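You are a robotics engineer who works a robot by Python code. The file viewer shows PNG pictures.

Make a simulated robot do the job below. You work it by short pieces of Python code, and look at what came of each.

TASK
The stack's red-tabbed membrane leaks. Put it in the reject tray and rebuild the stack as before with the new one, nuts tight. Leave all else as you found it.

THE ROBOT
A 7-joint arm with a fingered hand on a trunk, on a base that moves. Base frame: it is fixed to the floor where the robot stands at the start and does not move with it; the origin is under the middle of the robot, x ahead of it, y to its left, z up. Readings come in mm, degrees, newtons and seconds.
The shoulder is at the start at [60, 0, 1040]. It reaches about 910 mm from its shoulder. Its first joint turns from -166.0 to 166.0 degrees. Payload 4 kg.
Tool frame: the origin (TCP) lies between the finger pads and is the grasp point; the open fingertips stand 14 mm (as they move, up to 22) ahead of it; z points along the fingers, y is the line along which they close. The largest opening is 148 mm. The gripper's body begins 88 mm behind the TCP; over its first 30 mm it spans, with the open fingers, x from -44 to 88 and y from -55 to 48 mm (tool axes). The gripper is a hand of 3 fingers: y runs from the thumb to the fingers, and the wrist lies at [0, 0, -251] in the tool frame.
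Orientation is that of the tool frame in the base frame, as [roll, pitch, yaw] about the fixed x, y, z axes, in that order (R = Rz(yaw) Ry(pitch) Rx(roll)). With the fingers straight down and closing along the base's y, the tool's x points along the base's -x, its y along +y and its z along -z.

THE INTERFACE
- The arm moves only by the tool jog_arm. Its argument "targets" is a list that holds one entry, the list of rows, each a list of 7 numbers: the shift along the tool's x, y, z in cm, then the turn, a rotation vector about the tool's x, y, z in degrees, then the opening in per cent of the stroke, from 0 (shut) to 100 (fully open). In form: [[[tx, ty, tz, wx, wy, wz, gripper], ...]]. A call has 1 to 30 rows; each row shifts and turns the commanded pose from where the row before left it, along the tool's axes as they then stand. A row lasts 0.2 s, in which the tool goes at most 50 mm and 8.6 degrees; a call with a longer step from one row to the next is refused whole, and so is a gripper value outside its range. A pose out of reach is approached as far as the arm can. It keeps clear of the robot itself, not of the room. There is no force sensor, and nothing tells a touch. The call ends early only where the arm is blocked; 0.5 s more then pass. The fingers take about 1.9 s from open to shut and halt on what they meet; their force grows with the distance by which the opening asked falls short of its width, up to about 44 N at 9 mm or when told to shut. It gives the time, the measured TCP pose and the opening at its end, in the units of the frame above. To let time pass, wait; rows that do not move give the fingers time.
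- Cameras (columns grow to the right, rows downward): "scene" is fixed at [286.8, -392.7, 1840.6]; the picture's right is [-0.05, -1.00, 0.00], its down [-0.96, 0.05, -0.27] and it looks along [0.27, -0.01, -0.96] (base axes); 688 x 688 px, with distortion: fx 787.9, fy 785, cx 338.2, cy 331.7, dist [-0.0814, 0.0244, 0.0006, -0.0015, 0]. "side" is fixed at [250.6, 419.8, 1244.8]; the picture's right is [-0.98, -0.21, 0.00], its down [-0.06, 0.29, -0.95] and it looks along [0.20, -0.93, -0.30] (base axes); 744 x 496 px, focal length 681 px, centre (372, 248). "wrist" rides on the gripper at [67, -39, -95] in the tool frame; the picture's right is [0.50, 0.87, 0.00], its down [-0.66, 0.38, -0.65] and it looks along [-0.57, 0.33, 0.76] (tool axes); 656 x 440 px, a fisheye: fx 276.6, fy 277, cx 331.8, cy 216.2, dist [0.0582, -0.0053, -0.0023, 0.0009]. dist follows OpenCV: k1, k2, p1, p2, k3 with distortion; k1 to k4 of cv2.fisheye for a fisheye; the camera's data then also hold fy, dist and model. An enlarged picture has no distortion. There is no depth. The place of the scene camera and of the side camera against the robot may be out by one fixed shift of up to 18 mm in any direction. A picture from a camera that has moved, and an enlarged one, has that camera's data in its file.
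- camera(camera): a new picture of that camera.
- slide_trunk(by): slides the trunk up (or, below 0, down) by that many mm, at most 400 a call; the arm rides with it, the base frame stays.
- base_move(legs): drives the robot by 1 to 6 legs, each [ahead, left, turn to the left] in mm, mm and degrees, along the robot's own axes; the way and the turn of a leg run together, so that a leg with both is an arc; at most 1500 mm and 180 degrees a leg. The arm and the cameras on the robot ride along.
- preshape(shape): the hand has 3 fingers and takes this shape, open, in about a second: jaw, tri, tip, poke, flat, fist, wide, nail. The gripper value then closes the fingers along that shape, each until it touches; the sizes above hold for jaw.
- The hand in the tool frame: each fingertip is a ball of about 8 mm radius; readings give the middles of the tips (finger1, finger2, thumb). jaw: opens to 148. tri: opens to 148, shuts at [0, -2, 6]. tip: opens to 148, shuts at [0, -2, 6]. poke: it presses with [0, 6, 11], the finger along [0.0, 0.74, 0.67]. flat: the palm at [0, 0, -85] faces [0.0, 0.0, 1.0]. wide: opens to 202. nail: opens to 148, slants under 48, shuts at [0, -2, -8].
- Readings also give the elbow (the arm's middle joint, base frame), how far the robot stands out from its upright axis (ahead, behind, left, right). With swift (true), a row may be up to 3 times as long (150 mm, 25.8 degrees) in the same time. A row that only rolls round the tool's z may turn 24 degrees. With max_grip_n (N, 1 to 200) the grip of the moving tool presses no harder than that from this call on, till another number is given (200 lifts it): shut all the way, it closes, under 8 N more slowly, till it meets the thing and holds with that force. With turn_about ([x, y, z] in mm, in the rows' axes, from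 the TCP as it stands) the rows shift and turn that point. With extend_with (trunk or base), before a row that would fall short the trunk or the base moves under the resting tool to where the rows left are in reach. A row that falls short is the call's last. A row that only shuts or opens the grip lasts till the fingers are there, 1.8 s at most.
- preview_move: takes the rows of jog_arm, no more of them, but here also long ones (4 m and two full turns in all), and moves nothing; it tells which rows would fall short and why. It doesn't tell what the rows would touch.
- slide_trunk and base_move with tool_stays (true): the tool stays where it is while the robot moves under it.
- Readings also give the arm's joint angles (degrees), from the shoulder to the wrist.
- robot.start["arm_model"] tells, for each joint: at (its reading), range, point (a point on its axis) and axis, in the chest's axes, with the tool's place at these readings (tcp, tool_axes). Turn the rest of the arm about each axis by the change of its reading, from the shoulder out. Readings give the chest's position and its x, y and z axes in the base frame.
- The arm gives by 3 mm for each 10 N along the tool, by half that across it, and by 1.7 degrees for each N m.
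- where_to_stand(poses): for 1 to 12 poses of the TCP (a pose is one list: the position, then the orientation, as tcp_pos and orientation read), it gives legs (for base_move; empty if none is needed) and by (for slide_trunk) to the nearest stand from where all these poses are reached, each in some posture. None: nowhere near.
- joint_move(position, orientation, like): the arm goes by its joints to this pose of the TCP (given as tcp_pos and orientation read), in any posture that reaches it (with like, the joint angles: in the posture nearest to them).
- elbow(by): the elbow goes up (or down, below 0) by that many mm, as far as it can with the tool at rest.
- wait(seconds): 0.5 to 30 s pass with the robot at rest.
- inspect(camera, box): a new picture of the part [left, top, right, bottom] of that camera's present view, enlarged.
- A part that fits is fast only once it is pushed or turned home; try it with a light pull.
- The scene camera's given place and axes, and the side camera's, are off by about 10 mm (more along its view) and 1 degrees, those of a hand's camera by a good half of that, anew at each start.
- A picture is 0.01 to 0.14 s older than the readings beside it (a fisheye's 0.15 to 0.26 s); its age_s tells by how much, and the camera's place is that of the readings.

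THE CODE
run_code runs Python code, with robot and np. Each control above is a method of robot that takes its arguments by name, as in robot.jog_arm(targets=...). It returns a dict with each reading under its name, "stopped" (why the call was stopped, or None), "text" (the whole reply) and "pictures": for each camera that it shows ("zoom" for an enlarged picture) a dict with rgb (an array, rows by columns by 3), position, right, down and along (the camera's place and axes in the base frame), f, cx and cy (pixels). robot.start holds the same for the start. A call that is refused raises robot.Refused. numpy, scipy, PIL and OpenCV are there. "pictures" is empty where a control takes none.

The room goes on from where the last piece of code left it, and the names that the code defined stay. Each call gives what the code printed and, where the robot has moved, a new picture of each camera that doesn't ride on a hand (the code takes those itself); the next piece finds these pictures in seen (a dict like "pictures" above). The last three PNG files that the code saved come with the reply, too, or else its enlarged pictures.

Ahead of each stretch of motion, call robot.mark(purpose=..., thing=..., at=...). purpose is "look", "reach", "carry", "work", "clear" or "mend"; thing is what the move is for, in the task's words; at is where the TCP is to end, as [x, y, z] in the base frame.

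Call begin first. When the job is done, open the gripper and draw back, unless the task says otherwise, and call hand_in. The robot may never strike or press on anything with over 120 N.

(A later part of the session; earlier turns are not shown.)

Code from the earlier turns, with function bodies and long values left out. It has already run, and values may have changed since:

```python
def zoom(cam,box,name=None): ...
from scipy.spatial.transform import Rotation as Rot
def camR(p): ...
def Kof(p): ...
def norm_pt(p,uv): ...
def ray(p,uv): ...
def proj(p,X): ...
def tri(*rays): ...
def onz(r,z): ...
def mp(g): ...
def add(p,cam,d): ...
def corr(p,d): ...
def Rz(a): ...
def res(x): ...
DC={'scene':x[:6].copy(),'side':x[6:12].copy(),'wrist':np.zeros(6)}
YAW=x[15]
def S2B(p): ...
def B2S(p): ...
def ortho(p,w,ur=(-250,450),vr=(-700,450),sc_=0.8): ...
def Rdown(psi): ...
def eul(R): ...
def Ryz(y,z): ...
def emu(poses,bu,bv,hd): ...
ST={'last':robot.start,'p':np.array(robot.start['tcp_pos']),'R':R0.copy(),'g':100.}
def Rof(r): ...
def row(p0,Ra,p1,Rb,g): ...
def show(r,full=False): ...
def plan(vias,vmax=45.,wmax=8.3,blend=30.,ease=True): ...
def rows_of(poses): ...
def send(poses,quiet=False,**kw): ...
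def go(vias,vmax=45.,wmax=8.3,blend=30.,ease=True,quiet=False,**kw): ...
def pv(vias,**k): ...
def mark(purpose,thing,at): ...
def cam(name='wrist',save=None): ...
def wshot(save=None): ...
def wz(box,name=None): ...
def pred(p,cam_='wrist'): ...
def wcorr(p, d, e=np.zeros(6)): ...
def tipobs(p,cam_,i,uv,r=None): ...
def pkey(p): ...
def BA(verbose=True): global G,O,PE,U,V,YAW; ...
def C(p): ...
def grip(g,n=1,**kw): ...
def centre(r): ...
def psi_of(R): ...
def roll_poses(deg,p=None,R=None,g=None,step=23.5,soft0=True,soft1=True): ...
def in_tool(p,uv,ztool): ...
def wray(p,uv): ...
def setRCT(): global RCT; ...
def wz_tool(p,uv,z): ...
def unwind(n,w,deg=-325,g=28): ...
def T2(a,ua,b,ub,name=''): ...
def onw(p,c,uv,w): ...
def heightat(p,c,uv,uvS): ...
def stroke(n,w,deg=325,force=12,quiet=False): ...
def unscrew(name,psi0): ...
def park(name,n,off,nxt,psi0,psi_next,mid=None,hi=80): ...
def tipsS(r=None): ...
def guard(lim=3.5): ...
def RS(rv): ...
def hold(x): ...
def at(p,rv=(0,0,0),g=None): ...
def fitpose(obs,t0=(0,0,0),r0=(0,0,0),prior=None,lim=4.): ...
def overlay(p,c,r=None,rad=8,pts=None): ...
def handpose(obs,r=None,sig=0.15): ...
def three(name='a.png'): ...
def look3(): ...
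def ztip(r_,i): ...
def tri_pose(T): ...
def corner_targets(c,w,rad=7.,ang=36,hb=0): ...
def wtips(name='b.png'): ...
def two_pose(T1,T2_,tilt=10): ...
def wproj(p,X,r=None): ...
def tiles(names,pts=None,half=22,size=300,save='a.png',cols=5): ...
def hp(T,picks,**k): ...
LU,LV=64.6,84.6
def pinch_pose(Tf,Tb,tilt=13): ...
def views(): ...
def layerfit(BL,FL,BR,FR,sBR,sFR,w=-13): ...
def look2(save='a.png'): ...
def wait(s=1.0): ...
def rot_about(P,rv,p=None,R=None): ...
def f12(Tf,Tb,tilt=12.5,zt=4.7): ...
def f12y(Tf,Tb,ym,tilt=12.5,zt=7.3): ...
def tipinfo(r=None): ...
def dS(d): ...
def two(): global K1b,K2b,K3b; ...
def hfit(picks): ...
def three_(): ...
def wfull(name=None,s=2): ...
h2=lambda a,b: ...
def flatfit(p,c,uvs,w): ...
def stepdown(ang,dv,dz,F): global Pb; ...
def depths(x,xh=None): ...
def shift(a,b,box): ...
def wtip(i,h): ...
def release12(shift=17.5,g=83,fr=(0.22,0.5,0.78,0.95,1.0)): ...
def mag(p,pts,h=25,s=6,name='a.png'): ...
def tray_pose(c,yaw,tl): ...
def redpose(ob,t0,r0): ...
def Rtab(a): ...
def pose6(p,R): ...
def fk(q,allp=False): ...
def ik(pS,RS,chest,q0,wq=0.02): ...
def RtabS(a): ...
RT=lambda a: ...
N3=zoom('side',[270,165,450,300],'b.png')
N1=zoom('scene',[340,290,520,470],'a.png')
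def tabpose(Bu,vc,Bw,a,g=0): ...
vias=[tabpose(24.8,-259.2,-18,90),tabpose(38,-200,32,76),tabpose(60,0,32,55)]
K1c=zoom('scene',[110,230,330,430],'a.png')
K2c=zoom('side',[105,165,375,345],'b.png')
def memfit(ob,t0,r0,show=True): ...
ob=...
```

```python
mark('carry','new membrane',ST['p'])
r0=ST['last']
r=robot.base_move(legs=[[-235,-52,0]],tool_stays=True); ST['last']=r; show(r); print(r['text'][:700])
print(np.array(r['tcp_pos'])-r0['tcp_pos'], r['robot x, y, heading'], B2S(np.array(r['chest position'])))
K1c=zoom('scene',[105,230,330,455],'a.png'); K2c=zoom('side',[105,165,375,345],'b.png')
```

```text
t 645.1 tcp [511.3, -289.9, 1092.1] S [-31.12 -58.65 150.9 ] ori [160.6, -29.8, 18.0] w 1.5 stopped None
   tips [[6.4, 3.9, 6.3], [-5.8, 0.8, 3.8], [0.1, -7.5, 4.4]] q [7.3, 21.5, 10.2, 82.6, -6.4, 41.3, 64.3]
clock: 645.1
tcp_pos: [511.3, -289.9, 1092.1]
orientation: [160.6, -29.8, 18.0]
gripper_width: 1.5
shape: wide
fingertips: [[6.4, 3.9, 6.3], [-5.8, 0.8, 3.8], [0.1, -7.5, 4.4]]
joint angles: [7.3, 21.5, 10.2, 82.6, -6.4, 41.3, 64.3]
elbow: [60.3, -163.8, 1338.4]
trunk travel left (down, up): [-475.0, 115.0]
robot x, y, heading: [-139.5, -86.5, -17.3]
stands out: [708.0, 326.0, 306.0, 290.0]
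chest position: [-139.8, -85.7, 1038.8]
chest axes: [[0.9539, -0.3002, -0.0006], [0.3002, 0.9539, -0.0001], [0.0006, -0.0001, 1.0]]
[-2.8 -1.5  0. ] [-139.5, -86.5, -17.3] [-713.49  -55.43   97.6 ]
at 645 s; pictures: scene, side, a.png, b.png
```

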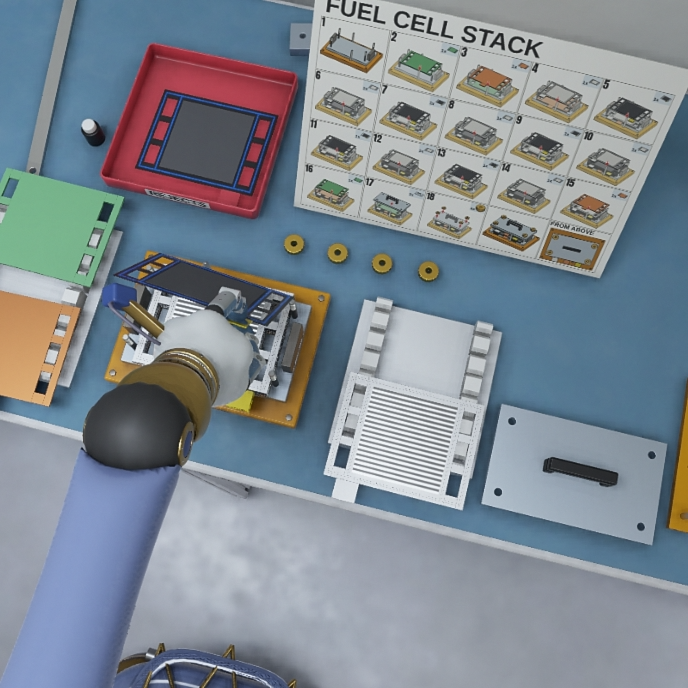

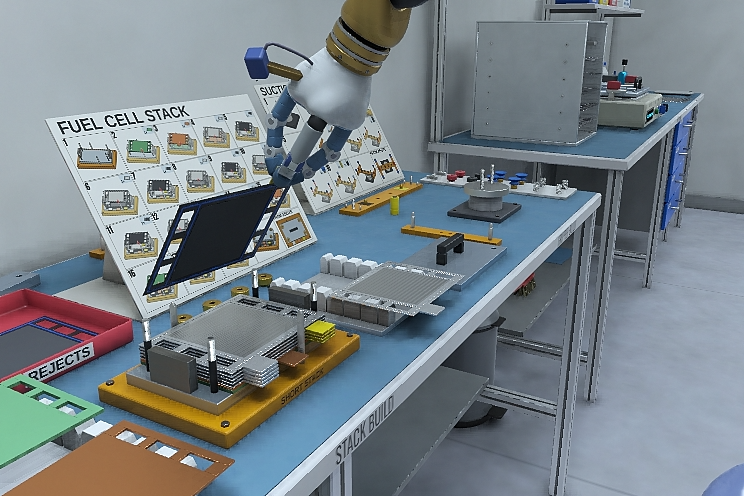

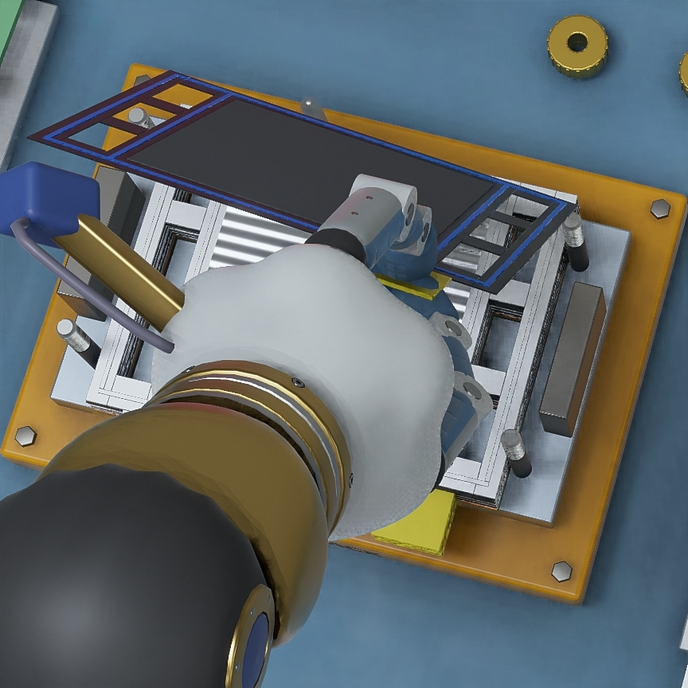

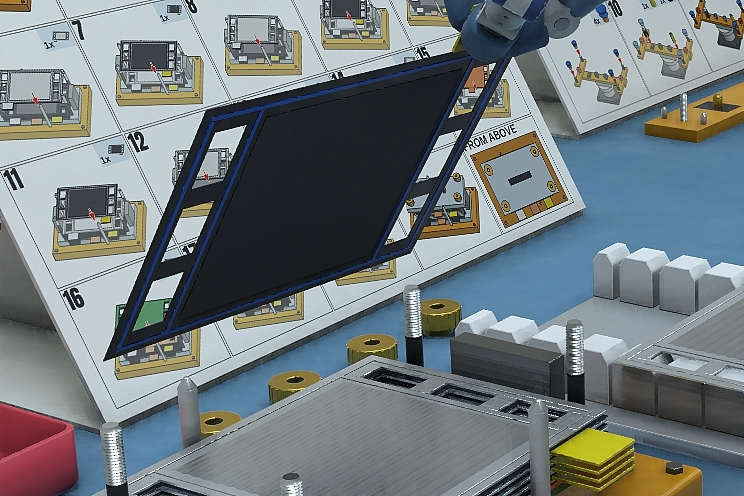

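```python
ST['p']=np.array(r['tcp_pos'],float); ST['R']=Rof(r)
ob=[(K2c,'side',(LU,LV,0),(103,361)),(K2c,'side',(-LU,LV,0),(205,110)),(K2c,'side',(LU,-LV,0),(412,251)),(K1c,'scene',(LU,LV,0),(173,71)),(K1c,'scene',(-LU,LV,0),(26,138)),(K1c,'scene',(LU,-LV,0),(579,205)),(K1c,'scene',(-LU,-LV,0),(496,293))]
x=memfit(ob,(20,0,85),(0,58,0)); hold(x)
def mem(Bu,Bw,t,v=0,yaw=0,roll=0,g=0):
    s,c=np.sin(np.radians(t)),np.cos(np.radians(t))
    rv=(Rot.from_rotvec(np.radians([0,0,yaw]))*Rot.from_rotvec(np.radians([0,t,0]))*Rot.from_rotvec(np.radians([roll,0,0]))).as_rotvec(degrees=True)
    return at((Bu-LU*c,v,Bw+LU*s),rv,g)
vias=[mem(58,30,45,-3,-2),mem(61,29,33,-1,-1),mem(63,28,22),mem(63,27,11)]
print(pv(vias)[:300]); print(pv(vias+[mem(63.5,-21,9)])[:400]); print(B2S(vias[-1][0]))
```

```text
pose [18.93 -6.62 83.62  2.97 57.4  -3.93] rms px 0.7762075312804636
BL [60.5 75.5 30.2] BR [ 46.7 -93.1  28.1] FR [-22.6 -88.7 137.1] FL [ -8.9  79.9 139.1] tabL [-32.2 -44.5 158.1] tabR [-34.5 -72.4 157.8] 
tips in plate frame [[-75.9, -54.5, 5.8], [-77.7, -58.9, -6.1], [-77.5, -48.7, -5.9]] rel rot [-4.23 -2.5   1.93]
every row is in reach
fingertips at the last pose, as now bent (base frame): [[471.0, -273.0, 1002.0], [466.0, -276.0, 990.0], [469.0, -266.0, 991.0]]
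every row is in reach
fingertips at the last pose, as now bent (base frame): [[470.0, -272.0, 949.0], [466.0, -276.0, 937.0], [469.0, -266.0, 938.0]]
[-81.12 -55.13  53.04]
at 645 s; pictures: scene, side, c.png
```

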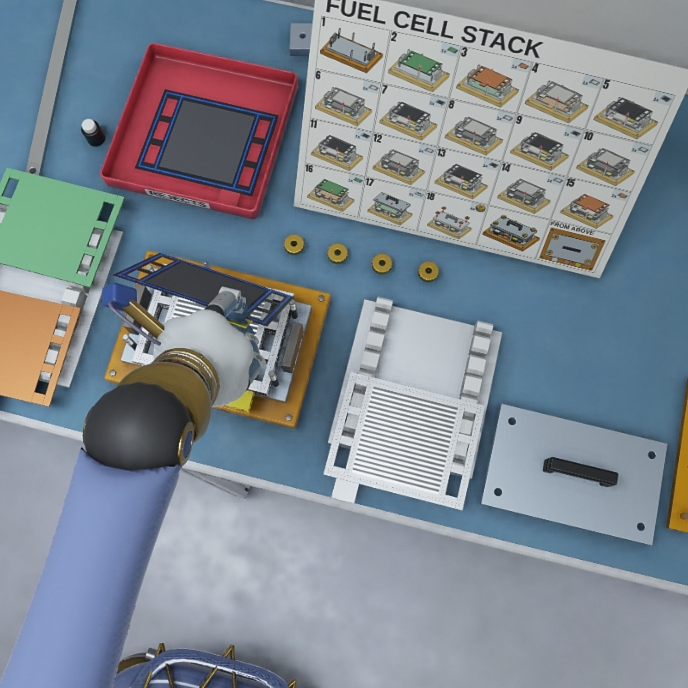

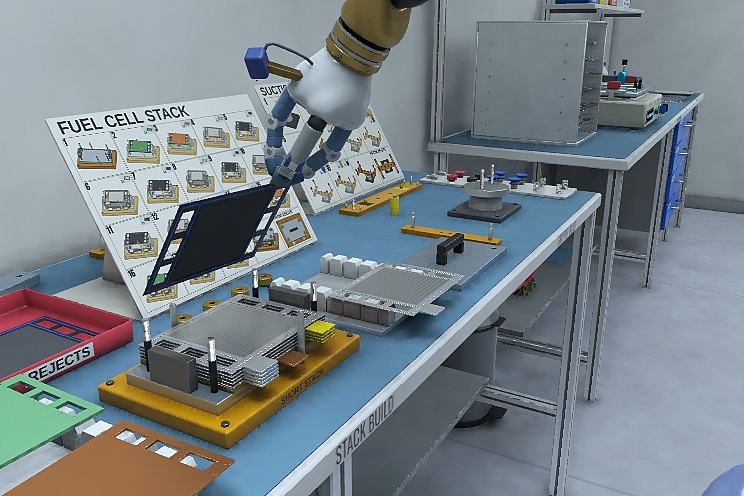

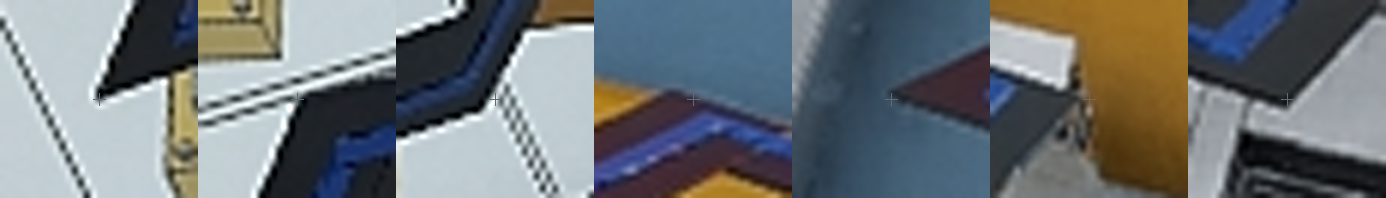

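```python
vias=[mem(58,31,45,-3,-2),mem(61,32,33,-1,-1),mem(63,33,22),mem(63,32,11)]
mark('carry','new membrane',mem(63.5,-21,9)[0])
r=go(vias,vmax=14,wmax=4.5,blend=15); print(tipsS()); tipinfo()
K1c=zoom('scene',[105,230,330,455],'a.png'); K2c=zoom('side',[105,210,375,390],'b.png'); W=wfull('c.png')
```

```text
t 648.2 tcp [463.6, -272.1, 999.5] S [-81.95 -55.7   58.3 ] ori [105.4, -55.3, 62.0] w 1.5 stopped None
   tips [[6.2, 4.8, 6.4], [-5.8, 0.8, 3.8], [0.1, -7.5, 4.4]] q [1.1, 25.4, 0.2, 134.1, -3.8, -60.7, 57.5]
   err S [-0.84 -0.57  0.26] ang [ 0.15  0.13 -0.16]
[[-74.43 -56.    65.06]
 [-78.73 -59.48  53.39]
 [-78.43 -49.28  53.6 ]]
tool [[6.2, 4.8, 6.4], [-5.8, 0.8, 3.8], [0.1, -7.5, 4.4]] lat -1.1 2.2 rad 7.8 5.4
at 648 s; pictures: scene, side, a.png, b.png, c.png
```

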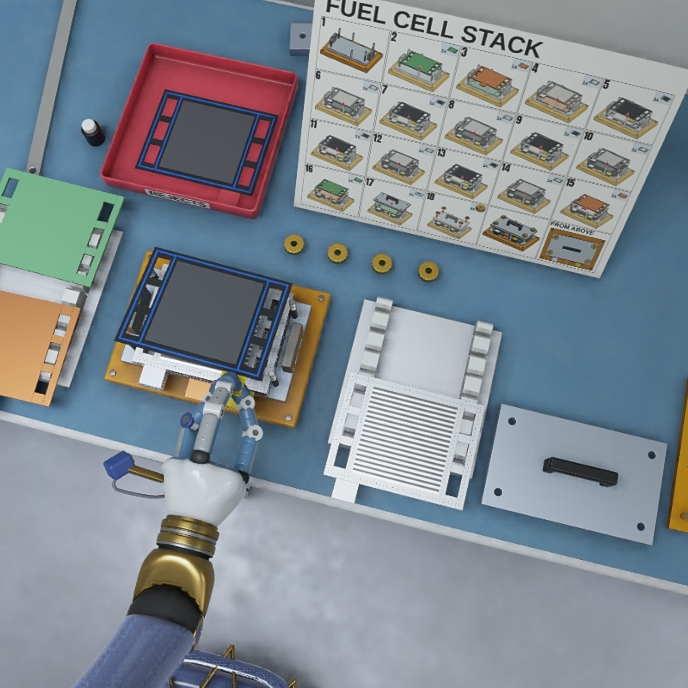

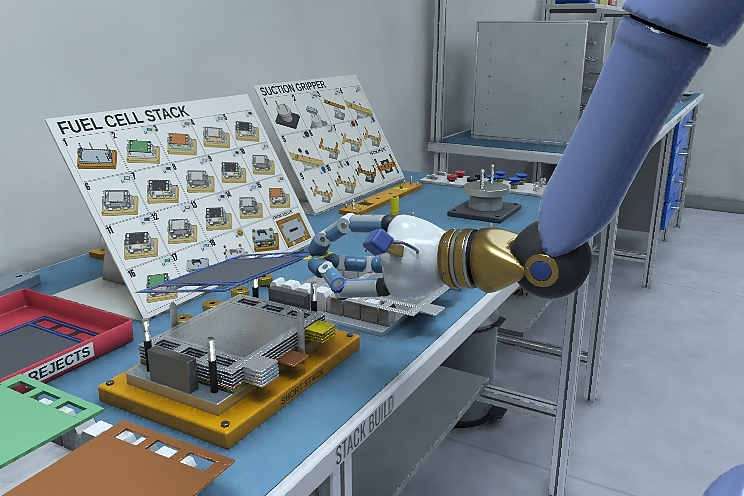

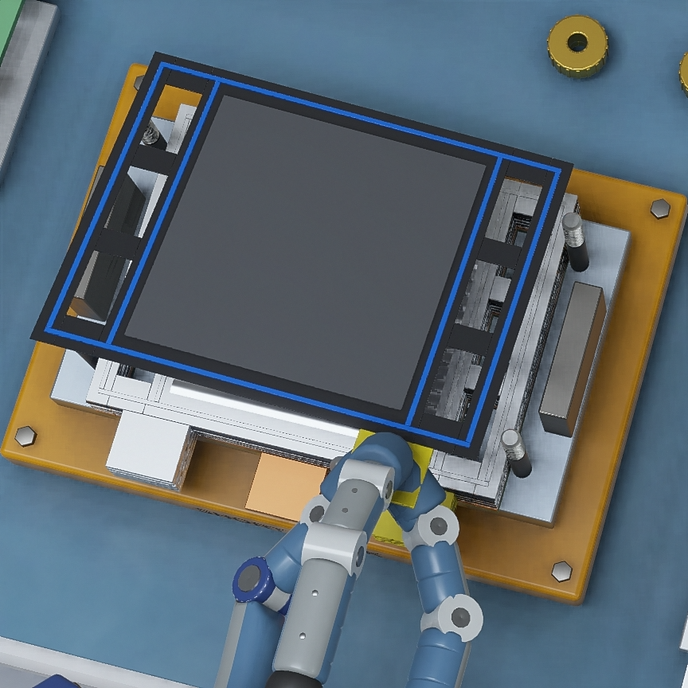

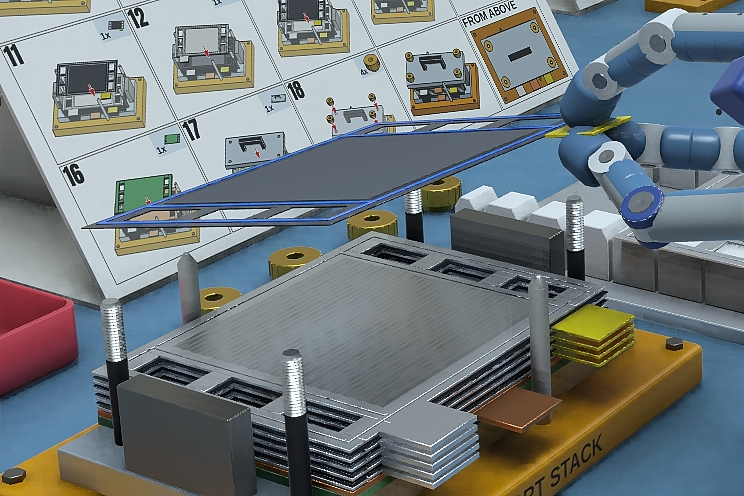

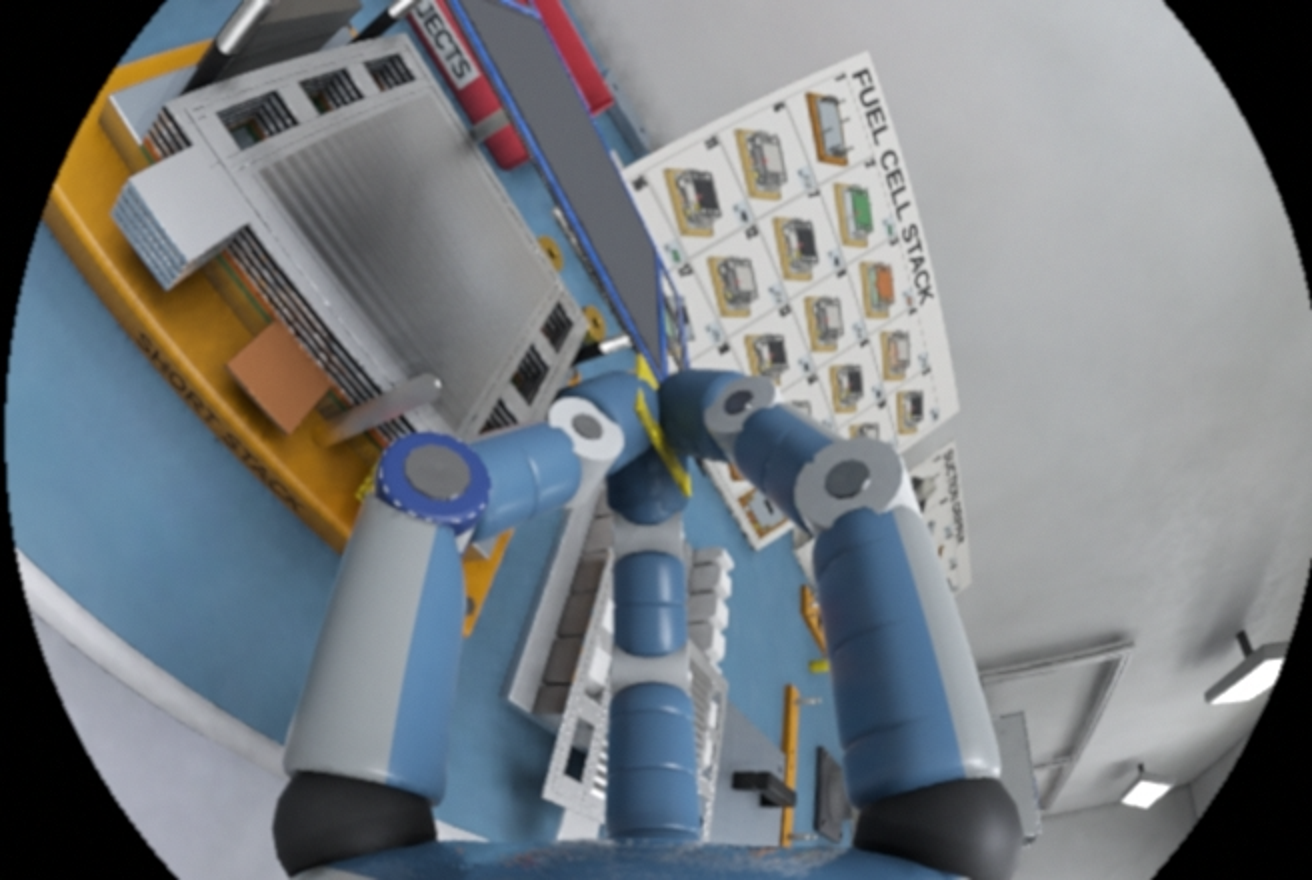

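```python
ob=[(K2c,'side',(LU,LV,0),(82,227)),(K2c,'side',(-LU,LV,0),(332,224)),(K2c,'side',(LU,-LV,0),(381,120)),(K1c,'scene',(LU,LV,0),(155,52)),(K1c,'scene',(-LU,LV,0),(29,338)),(K1c,'scene',(LU,-LV,0),(573,164)),(K1c,'scene',(-LU,-LV,0),(478,459))]
x=memfit(ob,(0,0,44),(0,11,0))
```

```text
pose [-0.23 -2.03 46.64  1.81 12.05 -0.75] rms px 1.3902636110871478
BL [64.3 81.9 35.7] BR [ 61.6 -87.2  30.6] FR [-64.8 -86.   57.6] FL [-62.   83.1  62.7] tabL [-87.9 -42.1  64. ] tabR [-88.4 -70.1  63.2] 
tips in plate frame [[-75.9, -54.6, 4.3], [-77.6, -58.5, -7.9], [-77.5, -48.3, -8.0]] rel rot [-6.1  -3.53  2.51]
at 648 s; pictures: c.png
```

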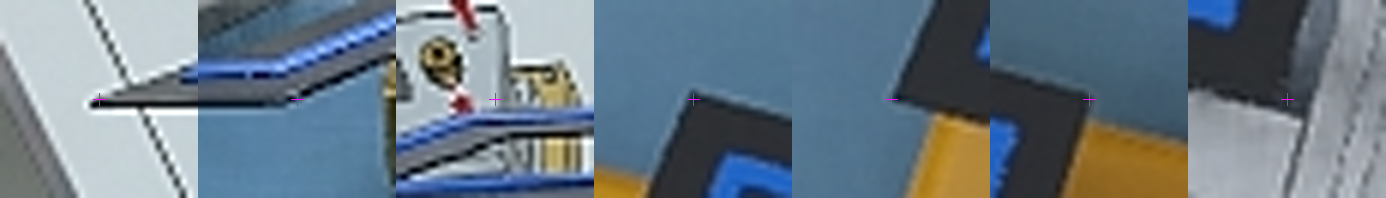

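```python
ob=[(K2c,'side',(LU,LV,0),(80.5,227.3)),(K2c,'side',(-LU,LV,0),(332,224)),(K2c,'side',(LU,-LV,0),(376.5,122.3)),(K1c,'scene',(LU,LV,0),(154,51.5)),(K1c,'scene',(-LU,LV,0),(29.5,338)),(K1c,'scene',(LU,-LV,0),(573.5,163.5)),(K1c,'scene',(-LU,-LV,0),(480,461.5))]
x=memfit(ob,(0,0,44),(0,11,0),show=False); hold(x)
r=go([mem(63,13,10)],vmax=7,wmax=1.5); print(tipsS()); tipinfo()
K1c=zoom('scene',[120,245,305,430],'a.png'); K2c=zoom('side',[125,250,335,390],'b.png')
```

```text
pose [ 0.12 -1.91 45.74  2.4  11.74 -0.51] rms px 0.9581373422187501
BL [64.5 82.3 36. ] BR [ 62.3 -86.7  29.1] FR [-64.2 -86.1  55.4] FL [-62.   82.9  62.3] tabL [-87.6 -42.5  62.2] tabR [-87.9 -70.4  61. ] 
tips in plate frame [[-76.7, -54.2, 6.1], [-78.5, -58.2, -6.1], [-78.3, -48.0, -6.3]] rel rot [-6.67 -3.21  2.23]
t 649.4 tcp [464.9, -271.4, 977.5] S [-80.92 -54.64  36.3 ] ori [101.7, -53.4, 65.7] w 1.5 stopped None
   tips [[6.2, 4.8, 6.4], [-5.8, 0.8, 3.8], [0.1, -7.5, 4.4]] q [0.8, 30.4, -0.2, 134.2, -3.8, -67.7, 55.1]
   err S [ 0.64 -0.91  0.05] ang [ 0.29  0.03 -0.19]
[[-73.61 -54.59  43.3 ]
 [-77.5  -58.57  31.65]
 [-77.32 -48.37  31.47]]
tool [[6.2, 4.8, 6.4], [-5.8, 0.8, 3.8], [0.1, -7.5, 4.4]] lat -1.1 2.2 rad 7.8 5.4
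at 649 s; pictures: scene, side, a.png, b.png
```

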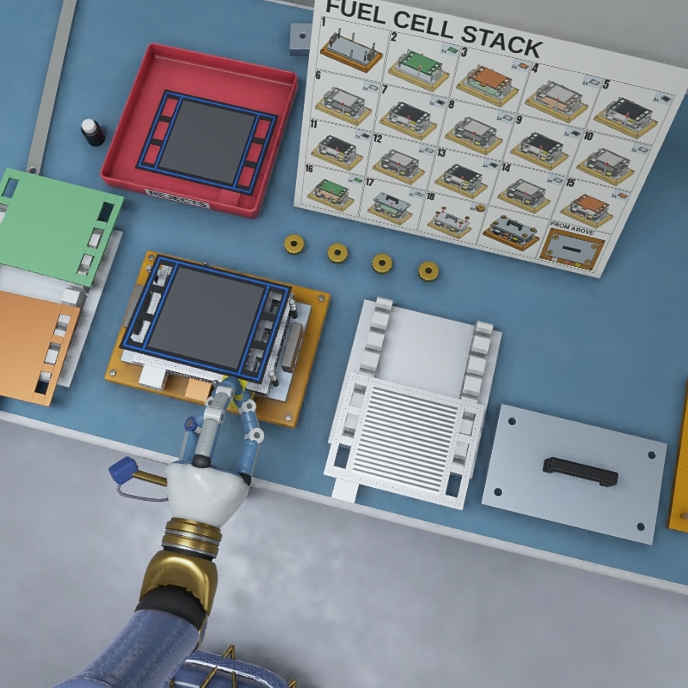

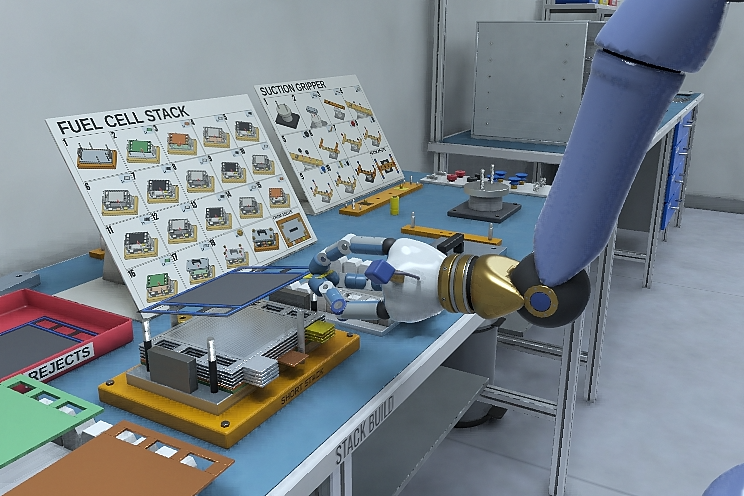

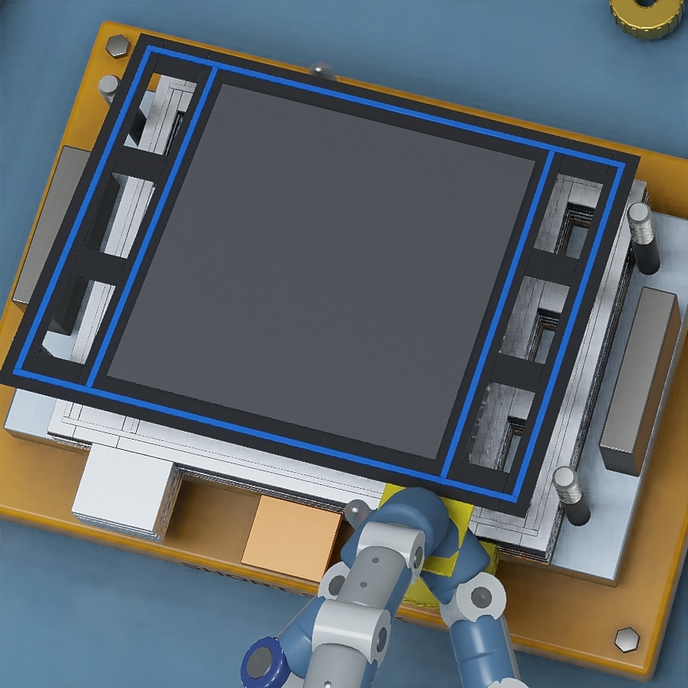

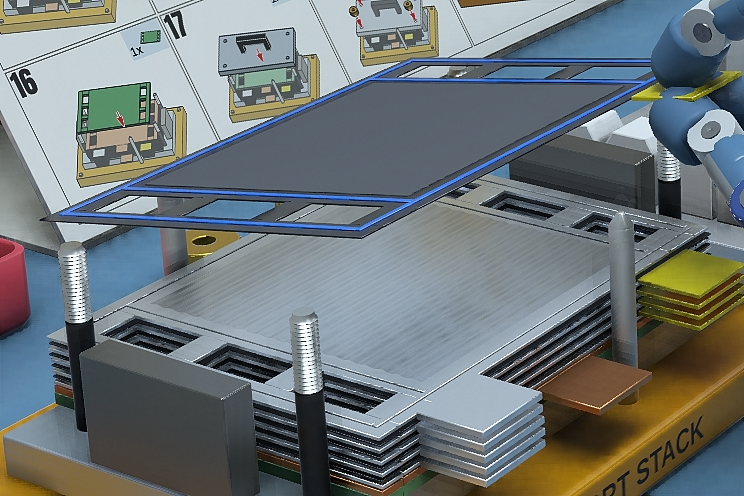

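```python
ob=[(K2c,'side',(LU,LV,0),(39,219.5)),(K2c,'side',(-LU,LV,0),(361,236)),(K2c,'side',(LU,-LV,0),(410,58)),(K1c,'scene',(LU,LV,0),(140,33)),(K1c,'scene',(LU,-LV,0),(640,156.5)),(K1c,'scene',(-LU,-LV,0),(528,517))]
x=memfit(ob,(0,0,24),(0,10,0))
def guides(x):
    Rp=Rot.from_rotvec(np.radians(x[3:])).as_matrix()
    def edge_v(sv,u):
        a=x[:3]+Rp@[LU,sv*LV,0]; b=x[:3]+Rp@[-LU,sv*LV,0]; t=(u-b[0])/(a[0]-b[0]); return b+(a-b)*t
    def edge_u(su,v):
        a=x[:3]+Rp@[su*LU,LV,0]; b=x[:3]+Rp@[su*LU,-LV,0]; t=(v-b[1])/(a[1]-b[1]); return b+(a-b)*t
    for n,sv,u in [('BL',1,44.9),('BR',-1,44.9),('FL',1,-44.9),('FR',-1,-44.9)]:
        e=edge_v(sv,u); print(n,'gap',round(85.4-sv*e[1],2),'w',round(e[2],1),end=' | ')
    for n,su,v in [('pinB',1,26.8),('pinF',-1,-26.8)]:
        e=edge_u(su,v); print(n,'gap',round(65.5-su*e[0],2),'w',round(e[2],1),end=' | ')
    print()
guides(x)
for n,P in dict(sBR=(44.9,-89.4,12.2),sFR=(-44.9,-89.4,12.2),sBL=(44.9,89.4,12.2),sFL=(-44.9,89.4,12.2),pinB=(69.5,26.8,4.3),pinF=(-69.5,-26.8,4.3)).items(): print(n,proj(corr(K1c,DC['scene']),S2B(P)),proj(corr(K2c,DC['side']),S2B(P)))
```

```text
pose [-0.31 -0.42 25.28  0.28 10.09 -0.21] rms px 0.6612310938756245
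BL [63.6 84.  14.4] BR [ 62.9 -85.2  13.6] FR [-64.3 -84.8  36.2] FL [-63.6  84.4  37. ] tabL [-88.1 -41.1  40.7] tabR [-88.2 -69.1  40.6] 
tips in plate frame [[-75.1, -54.4, 5.2], [-76.9, -58.4, -7.0], [-76.7, -48.2, -7.2]] rel rot [-6.96 -3.3   2.42]
BL gap 1.37 w 17.7 | BR gap 0.23 w 16.8 | FL gap 1.08 w 33.7 | FR gap 0.52 w 32.8 | pinB gap 2.1 w 14.1 | pinF gap 1.48 w 36.5 | 
sBR [[639.05 211.75]] [[457.82  67.4 ]]
sFR [[564.56 476.88]] [[668.04 112.29]]
sBL [[108.19  83.57]] [[ 70.63 245.25]]
sFL [[ 21.29 342.09]] [[303.24 311.32]]
pinB [[318.44  67.37]] [[168.21 183.42]]
pinF [[354.28 508.8 ]] [[621.14 211.58]]
at 649 s; pictures: c.png
```

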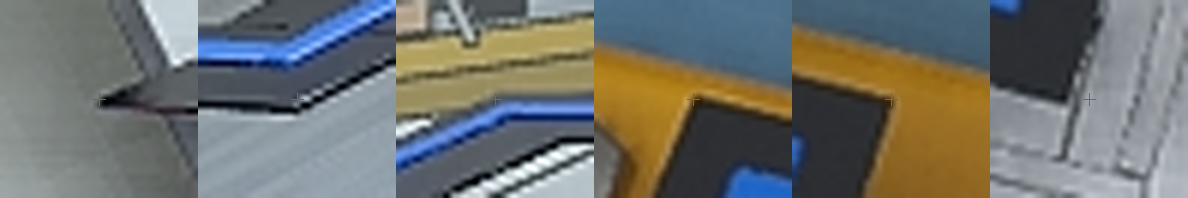

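```python
ob[5]=(K1c,'scene',(-LU,-LV,0),(524.5,517.5)); ob[1]=(K2c,'side',(-LU,LV,0),(361,237.3))
x=memfit(ob,(0,0,24),(0,10,0),show=False); guides(x); hold(x)
p1=mem(63.6,11,10,v=0.1,yaw=0.1); p2=mem(63.6,-5,10,v=0.1,yaw=0.1)
r=go([p1,p2],vmax=4.5,wmax=1.5,blend=1); print(tipsS()); tipinfo()
K1c=zoom('scene',[120,245,305,430],'a.png'); K2c=zoom('side',[125,250,335,390],'b.png')
```

```text
pose [-0.53 -0.12 25.36  0.16 10.01 -0.33] rms px 0.275676175775214
BL [63.6 84.1 14.3] BR [ 62.6 -85.1  13.9] FR [-64.7 -84.4  36.4] FL [-63.6  84.8  36.8] tabL [-88.4 -40.6  40.7] tabR [-88.6 -68.6  40.7] 
tips in plate frame [[-74.8, -54.9, 5.1], [-76.6, -58.9, -7.0], [-76.4, -48.7, -7.2]] rel rot [-6.85 -3.23  2.55]
BL gap 1.17 w 17.6 | BR gap 0.43 w 17.1 | FL gap 0.67 w 33.5 | FR gap 0.93 w 32.9 | pinB gap 2.25 w 14.2 | pinF gap 1.19 w 36.5 | 
t 651.0 tcp [465.4, -269.4, 958.7] S [-81.03 -52.59  17.5 ] ori [101.5, -52.8, 66.3] w 1.5 stopped None
   tips [[6.2, 4.8, 6.4], [-5.8, 0.8, 3.8], [0.1, -7.5, 4.4]] q [0.9, 34.2, -0.3, 133.3, -4.4, -70.7, 54.6]
   err S [-0.4   1.53  0.28] ang [-0.19 -0.   -0.19]
[[-73.73 -52.4   24.51]
 [-77.57 -56.53  12.89]
 [-77.47 -46.34  12.6 ]]
tool [[6.2, 4.8, 6.4], [-5.8, 0.8, 3.8], [0.1, -7.5, 4.4]] lat -1.1 2.2 rad 7.8 5.4
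at 651 s; pictures: scene, side, a.png, b.png
```

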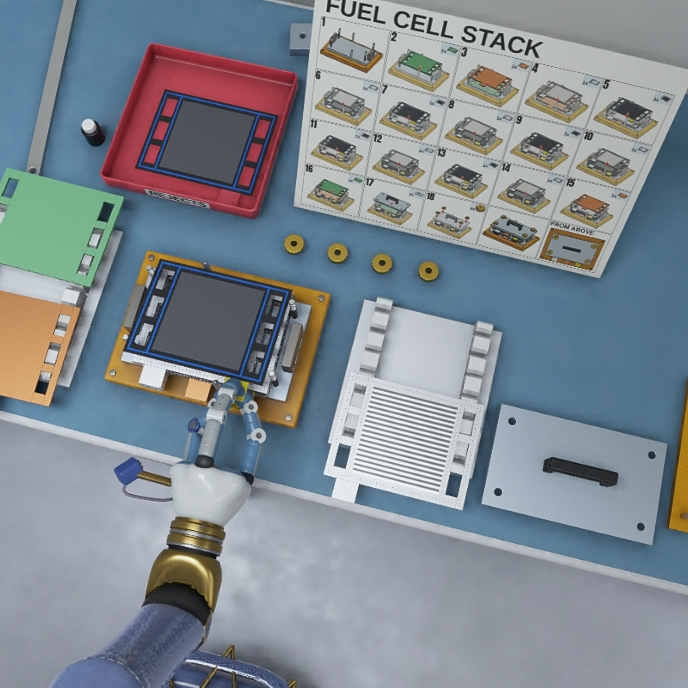

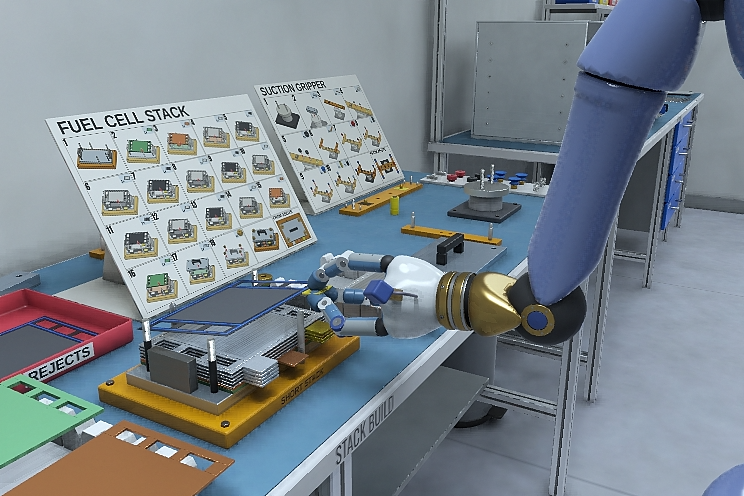

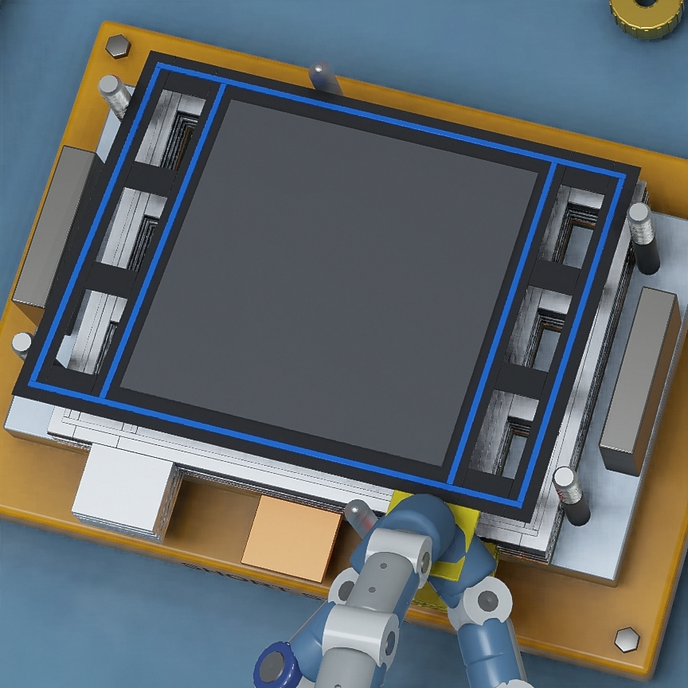

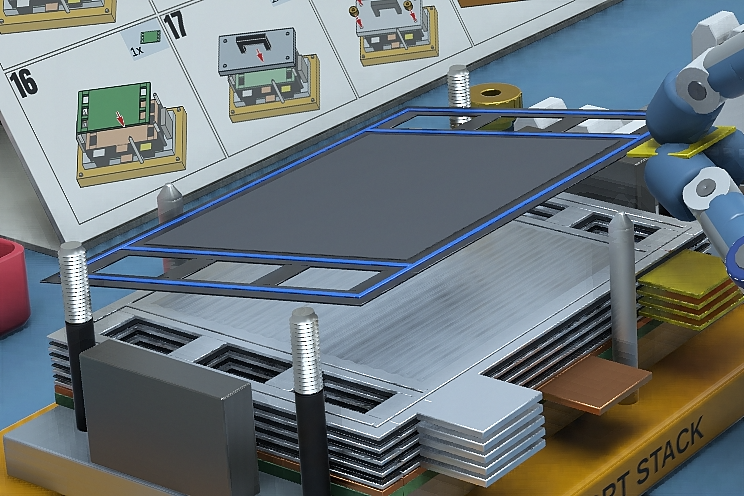

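```python
ob=[(K2c,'side',(LU,LV,0),(40,281)),(K2c,'side',(-LU,LV,0),(362,304)),(K2c,'side',(LU,-LV,0),(409,107)),(K1c,'scene',(LU,LV,0),(152,51)),(K1c,'scene',(-LU,LV,0),(11,394)),(K1c,'scene',(LU,-LV,0),(641,167)),(K1c,'scene',(-LU,-LV,0),(530,522))]
x=memfit(ob,(0,0,7),(0,10,0)); guides(x)
```

```text
pose [ 0.96  0.69  6.27 -0.39 10.09 -0.07] rms px 0.7486654578259241
BL [64.6 85.2 -5.6] BR [ 64.5 -84.   -4.5] FR [-62.7 -83.8  18.2] FL [-62.6  85.4  17. ] tabL [-86.7 -40.2  22.1] tabR [-86.7 -68.1  22.3] 
tips in plate frame [[-76.6, -53.3, 4.5], [-78.4, -57.3, -7.6], [-78.2, -47.1, -7.8]] rel rot [-6.49 -3.34  2.74]
BL gap 0.19 w -2.1 | BR gap 1.41 w -1.0 | FL gap 0.03 w 13.9 | FR gap 1.57 w 15.0 | pinB gap 0.92 w -5.2 | pinF gap 2.85 w 17.8 |
at 651 s; pictures: c.png
```

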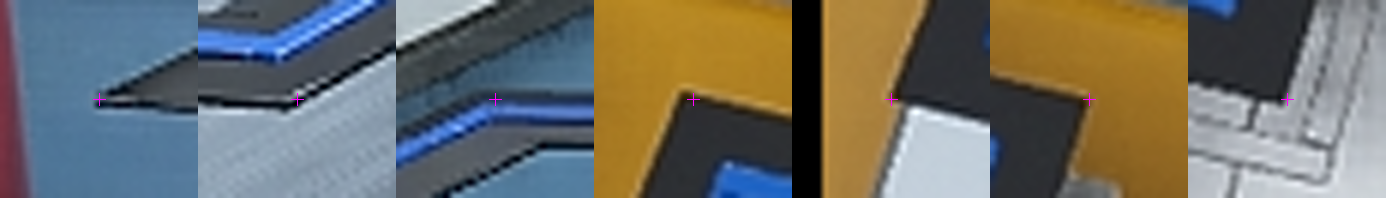

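```python
hold(x)
r=go([mem(63.8,-6.5,10,v=-0.1),mem(63.8,-14,9.5,v=-0.3),mem(63.9,-21.3,8.3,v=-0.4)],vmax=4.5,wmax=1.5,blend=1); print(tipsS()); tipinfo()
K1c=zoom('scene',[120,245,305,430],'a.png'); K2c=zoom('side',[125,260,335,400],'b.png'); K3c=zoom('side',[270,290,360,350],'c.png')
```

```text
t 652.8 tcp [462.7, -271.9, 938.5] S [-82.87 -55.77  -2.7 ] ori [98.8, -53.6, 68.4] w 1.5 stopped None
   tips [[6.2, 4.8, 6.4], [-5.8, 0.8, 3.8], [0.1, -7.5, 4.4]] q [0.3, 39.5, -1.4, 132.8, -4.7, -77.1, 55.5]
   err S [-1.   -0.44  1.26] ang [ 0.06  0.1  -0.29]
[[-75.78 -55.67   4.52]
 [-79.29 -59.67  -7.25]
 [-79.17 -49.47  -7.42]]
tool [[6.2, 4.8, 6.4], [-5.8, 0.8, 3.8], [0.1, -7.5, 4.4]] lat -1.1 2.2 rad 7.8 5.4
at 653 s; pictures: scene, side, a.png, b.png, c.png
```

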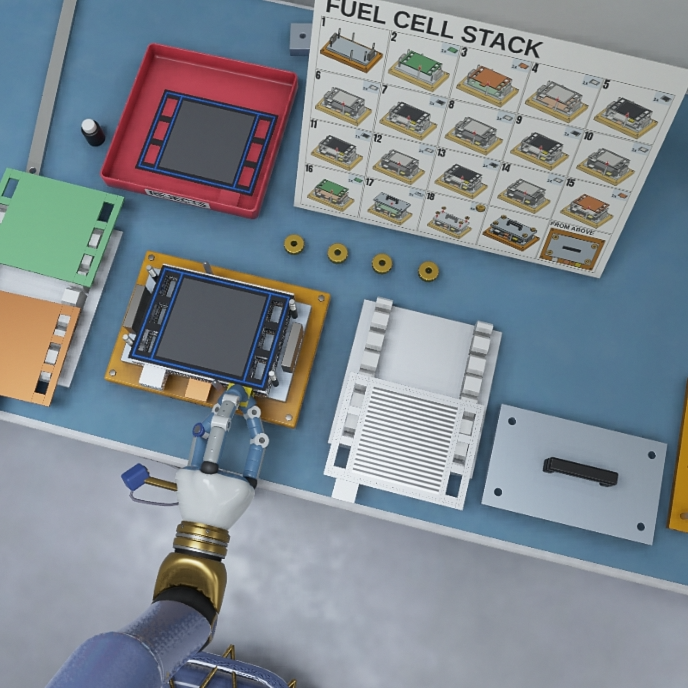

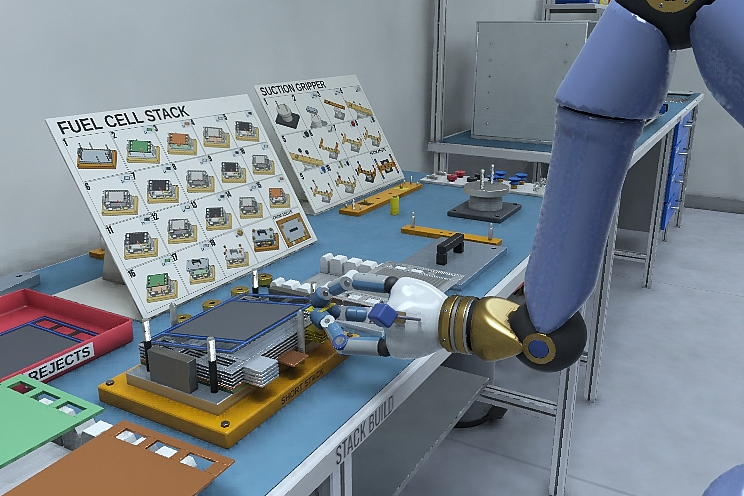

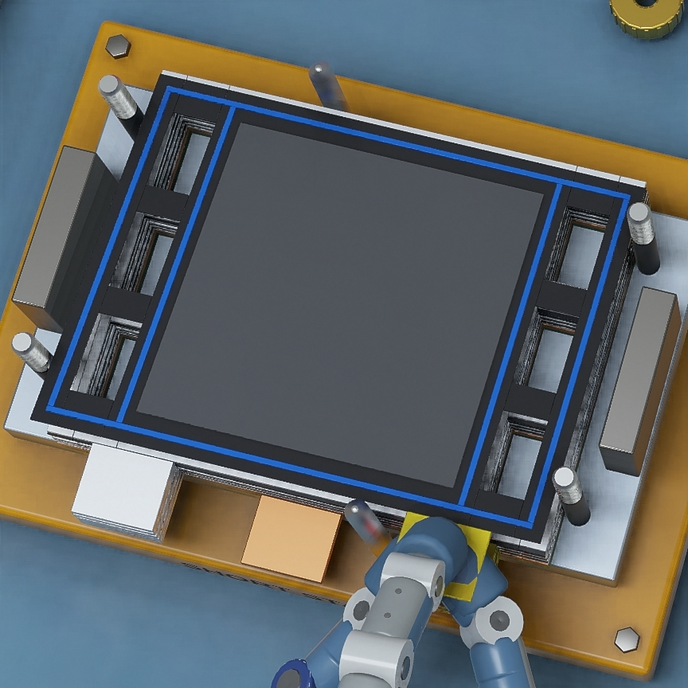

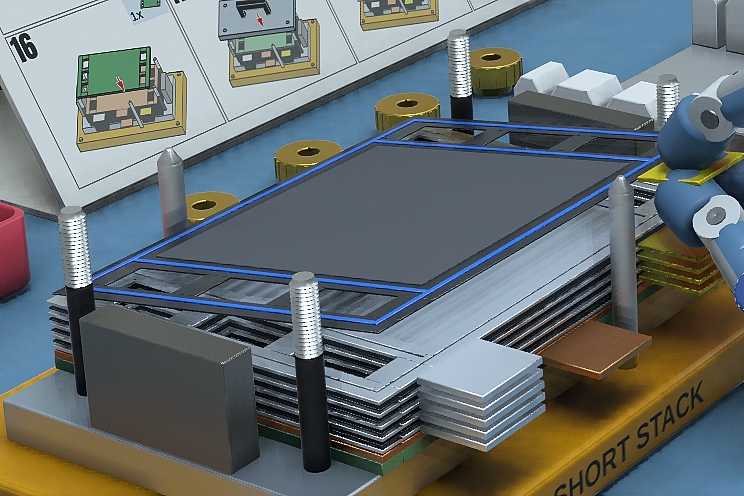

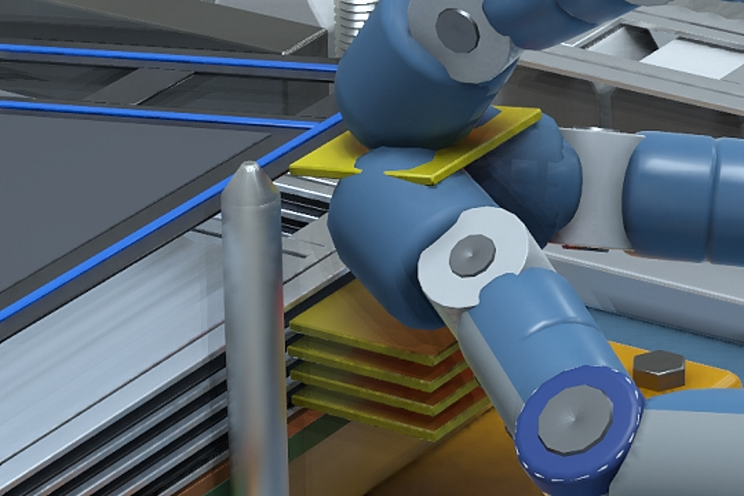

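```python
p0=ST['p'].copy(); R0=ST['R'].copy()
mark('clear','new membrane',p0+dS((-30,0,-9)))
seq=[((0,0,0.8),8),((0,0,1.5),8),((-1.5,0,1.5),8),((-5,0,1.2),8),((-9,0,0.3),8),((-12.5,0,-1.5),8),((-15.5,0,-4),8),((-18.5,0,-7),8),((-22,0,-9),8),((-27,0,-9.5),8),((-30,0,-9.5),8)]
r=send([(p0+dS(d),R0,g) for d,g in seq]); print(tipsS()); tipinfo()
K1c=zoom('scene',[120,245,305,430],'a.png'); K2c=zoom('side',[125,260,335,400],'b.png'); K3c=zoom('side',[270,290,360,350],'c.png')
```

```text
t 656.2 tcp [435.0, -264.2, 928.2] S [-111.61  -56.58  -13.  ] ori [98.8, -53.6, 68.5] w 17.5 stopped None
   tips [[13.7, 7.8, 4.8], [-14.1, 7.4, 6.1], [0.1, -15.1, 5.0]] q [0.4, 40.2, -1.3, 137.8, -4.6, -82.9, 54.9]
   err S [ 0.26 -1.25  0.46] ang [ 0.06  0.1  -0.19]
[[-105.5   -54.52    2.16]
 [-105.5   -70.58  -20.57]
 [-108.02  -44.13  -22.23]]
tool [[13.7, 7.8, 4.8], [-14.1, 7.4, 6.1], [0.1, -15.1, 5.0]] lat 0.1 0.6 rad 15.8 15.9
at 656 s; pictures: scene, side, a.png, b.png, c.png
```

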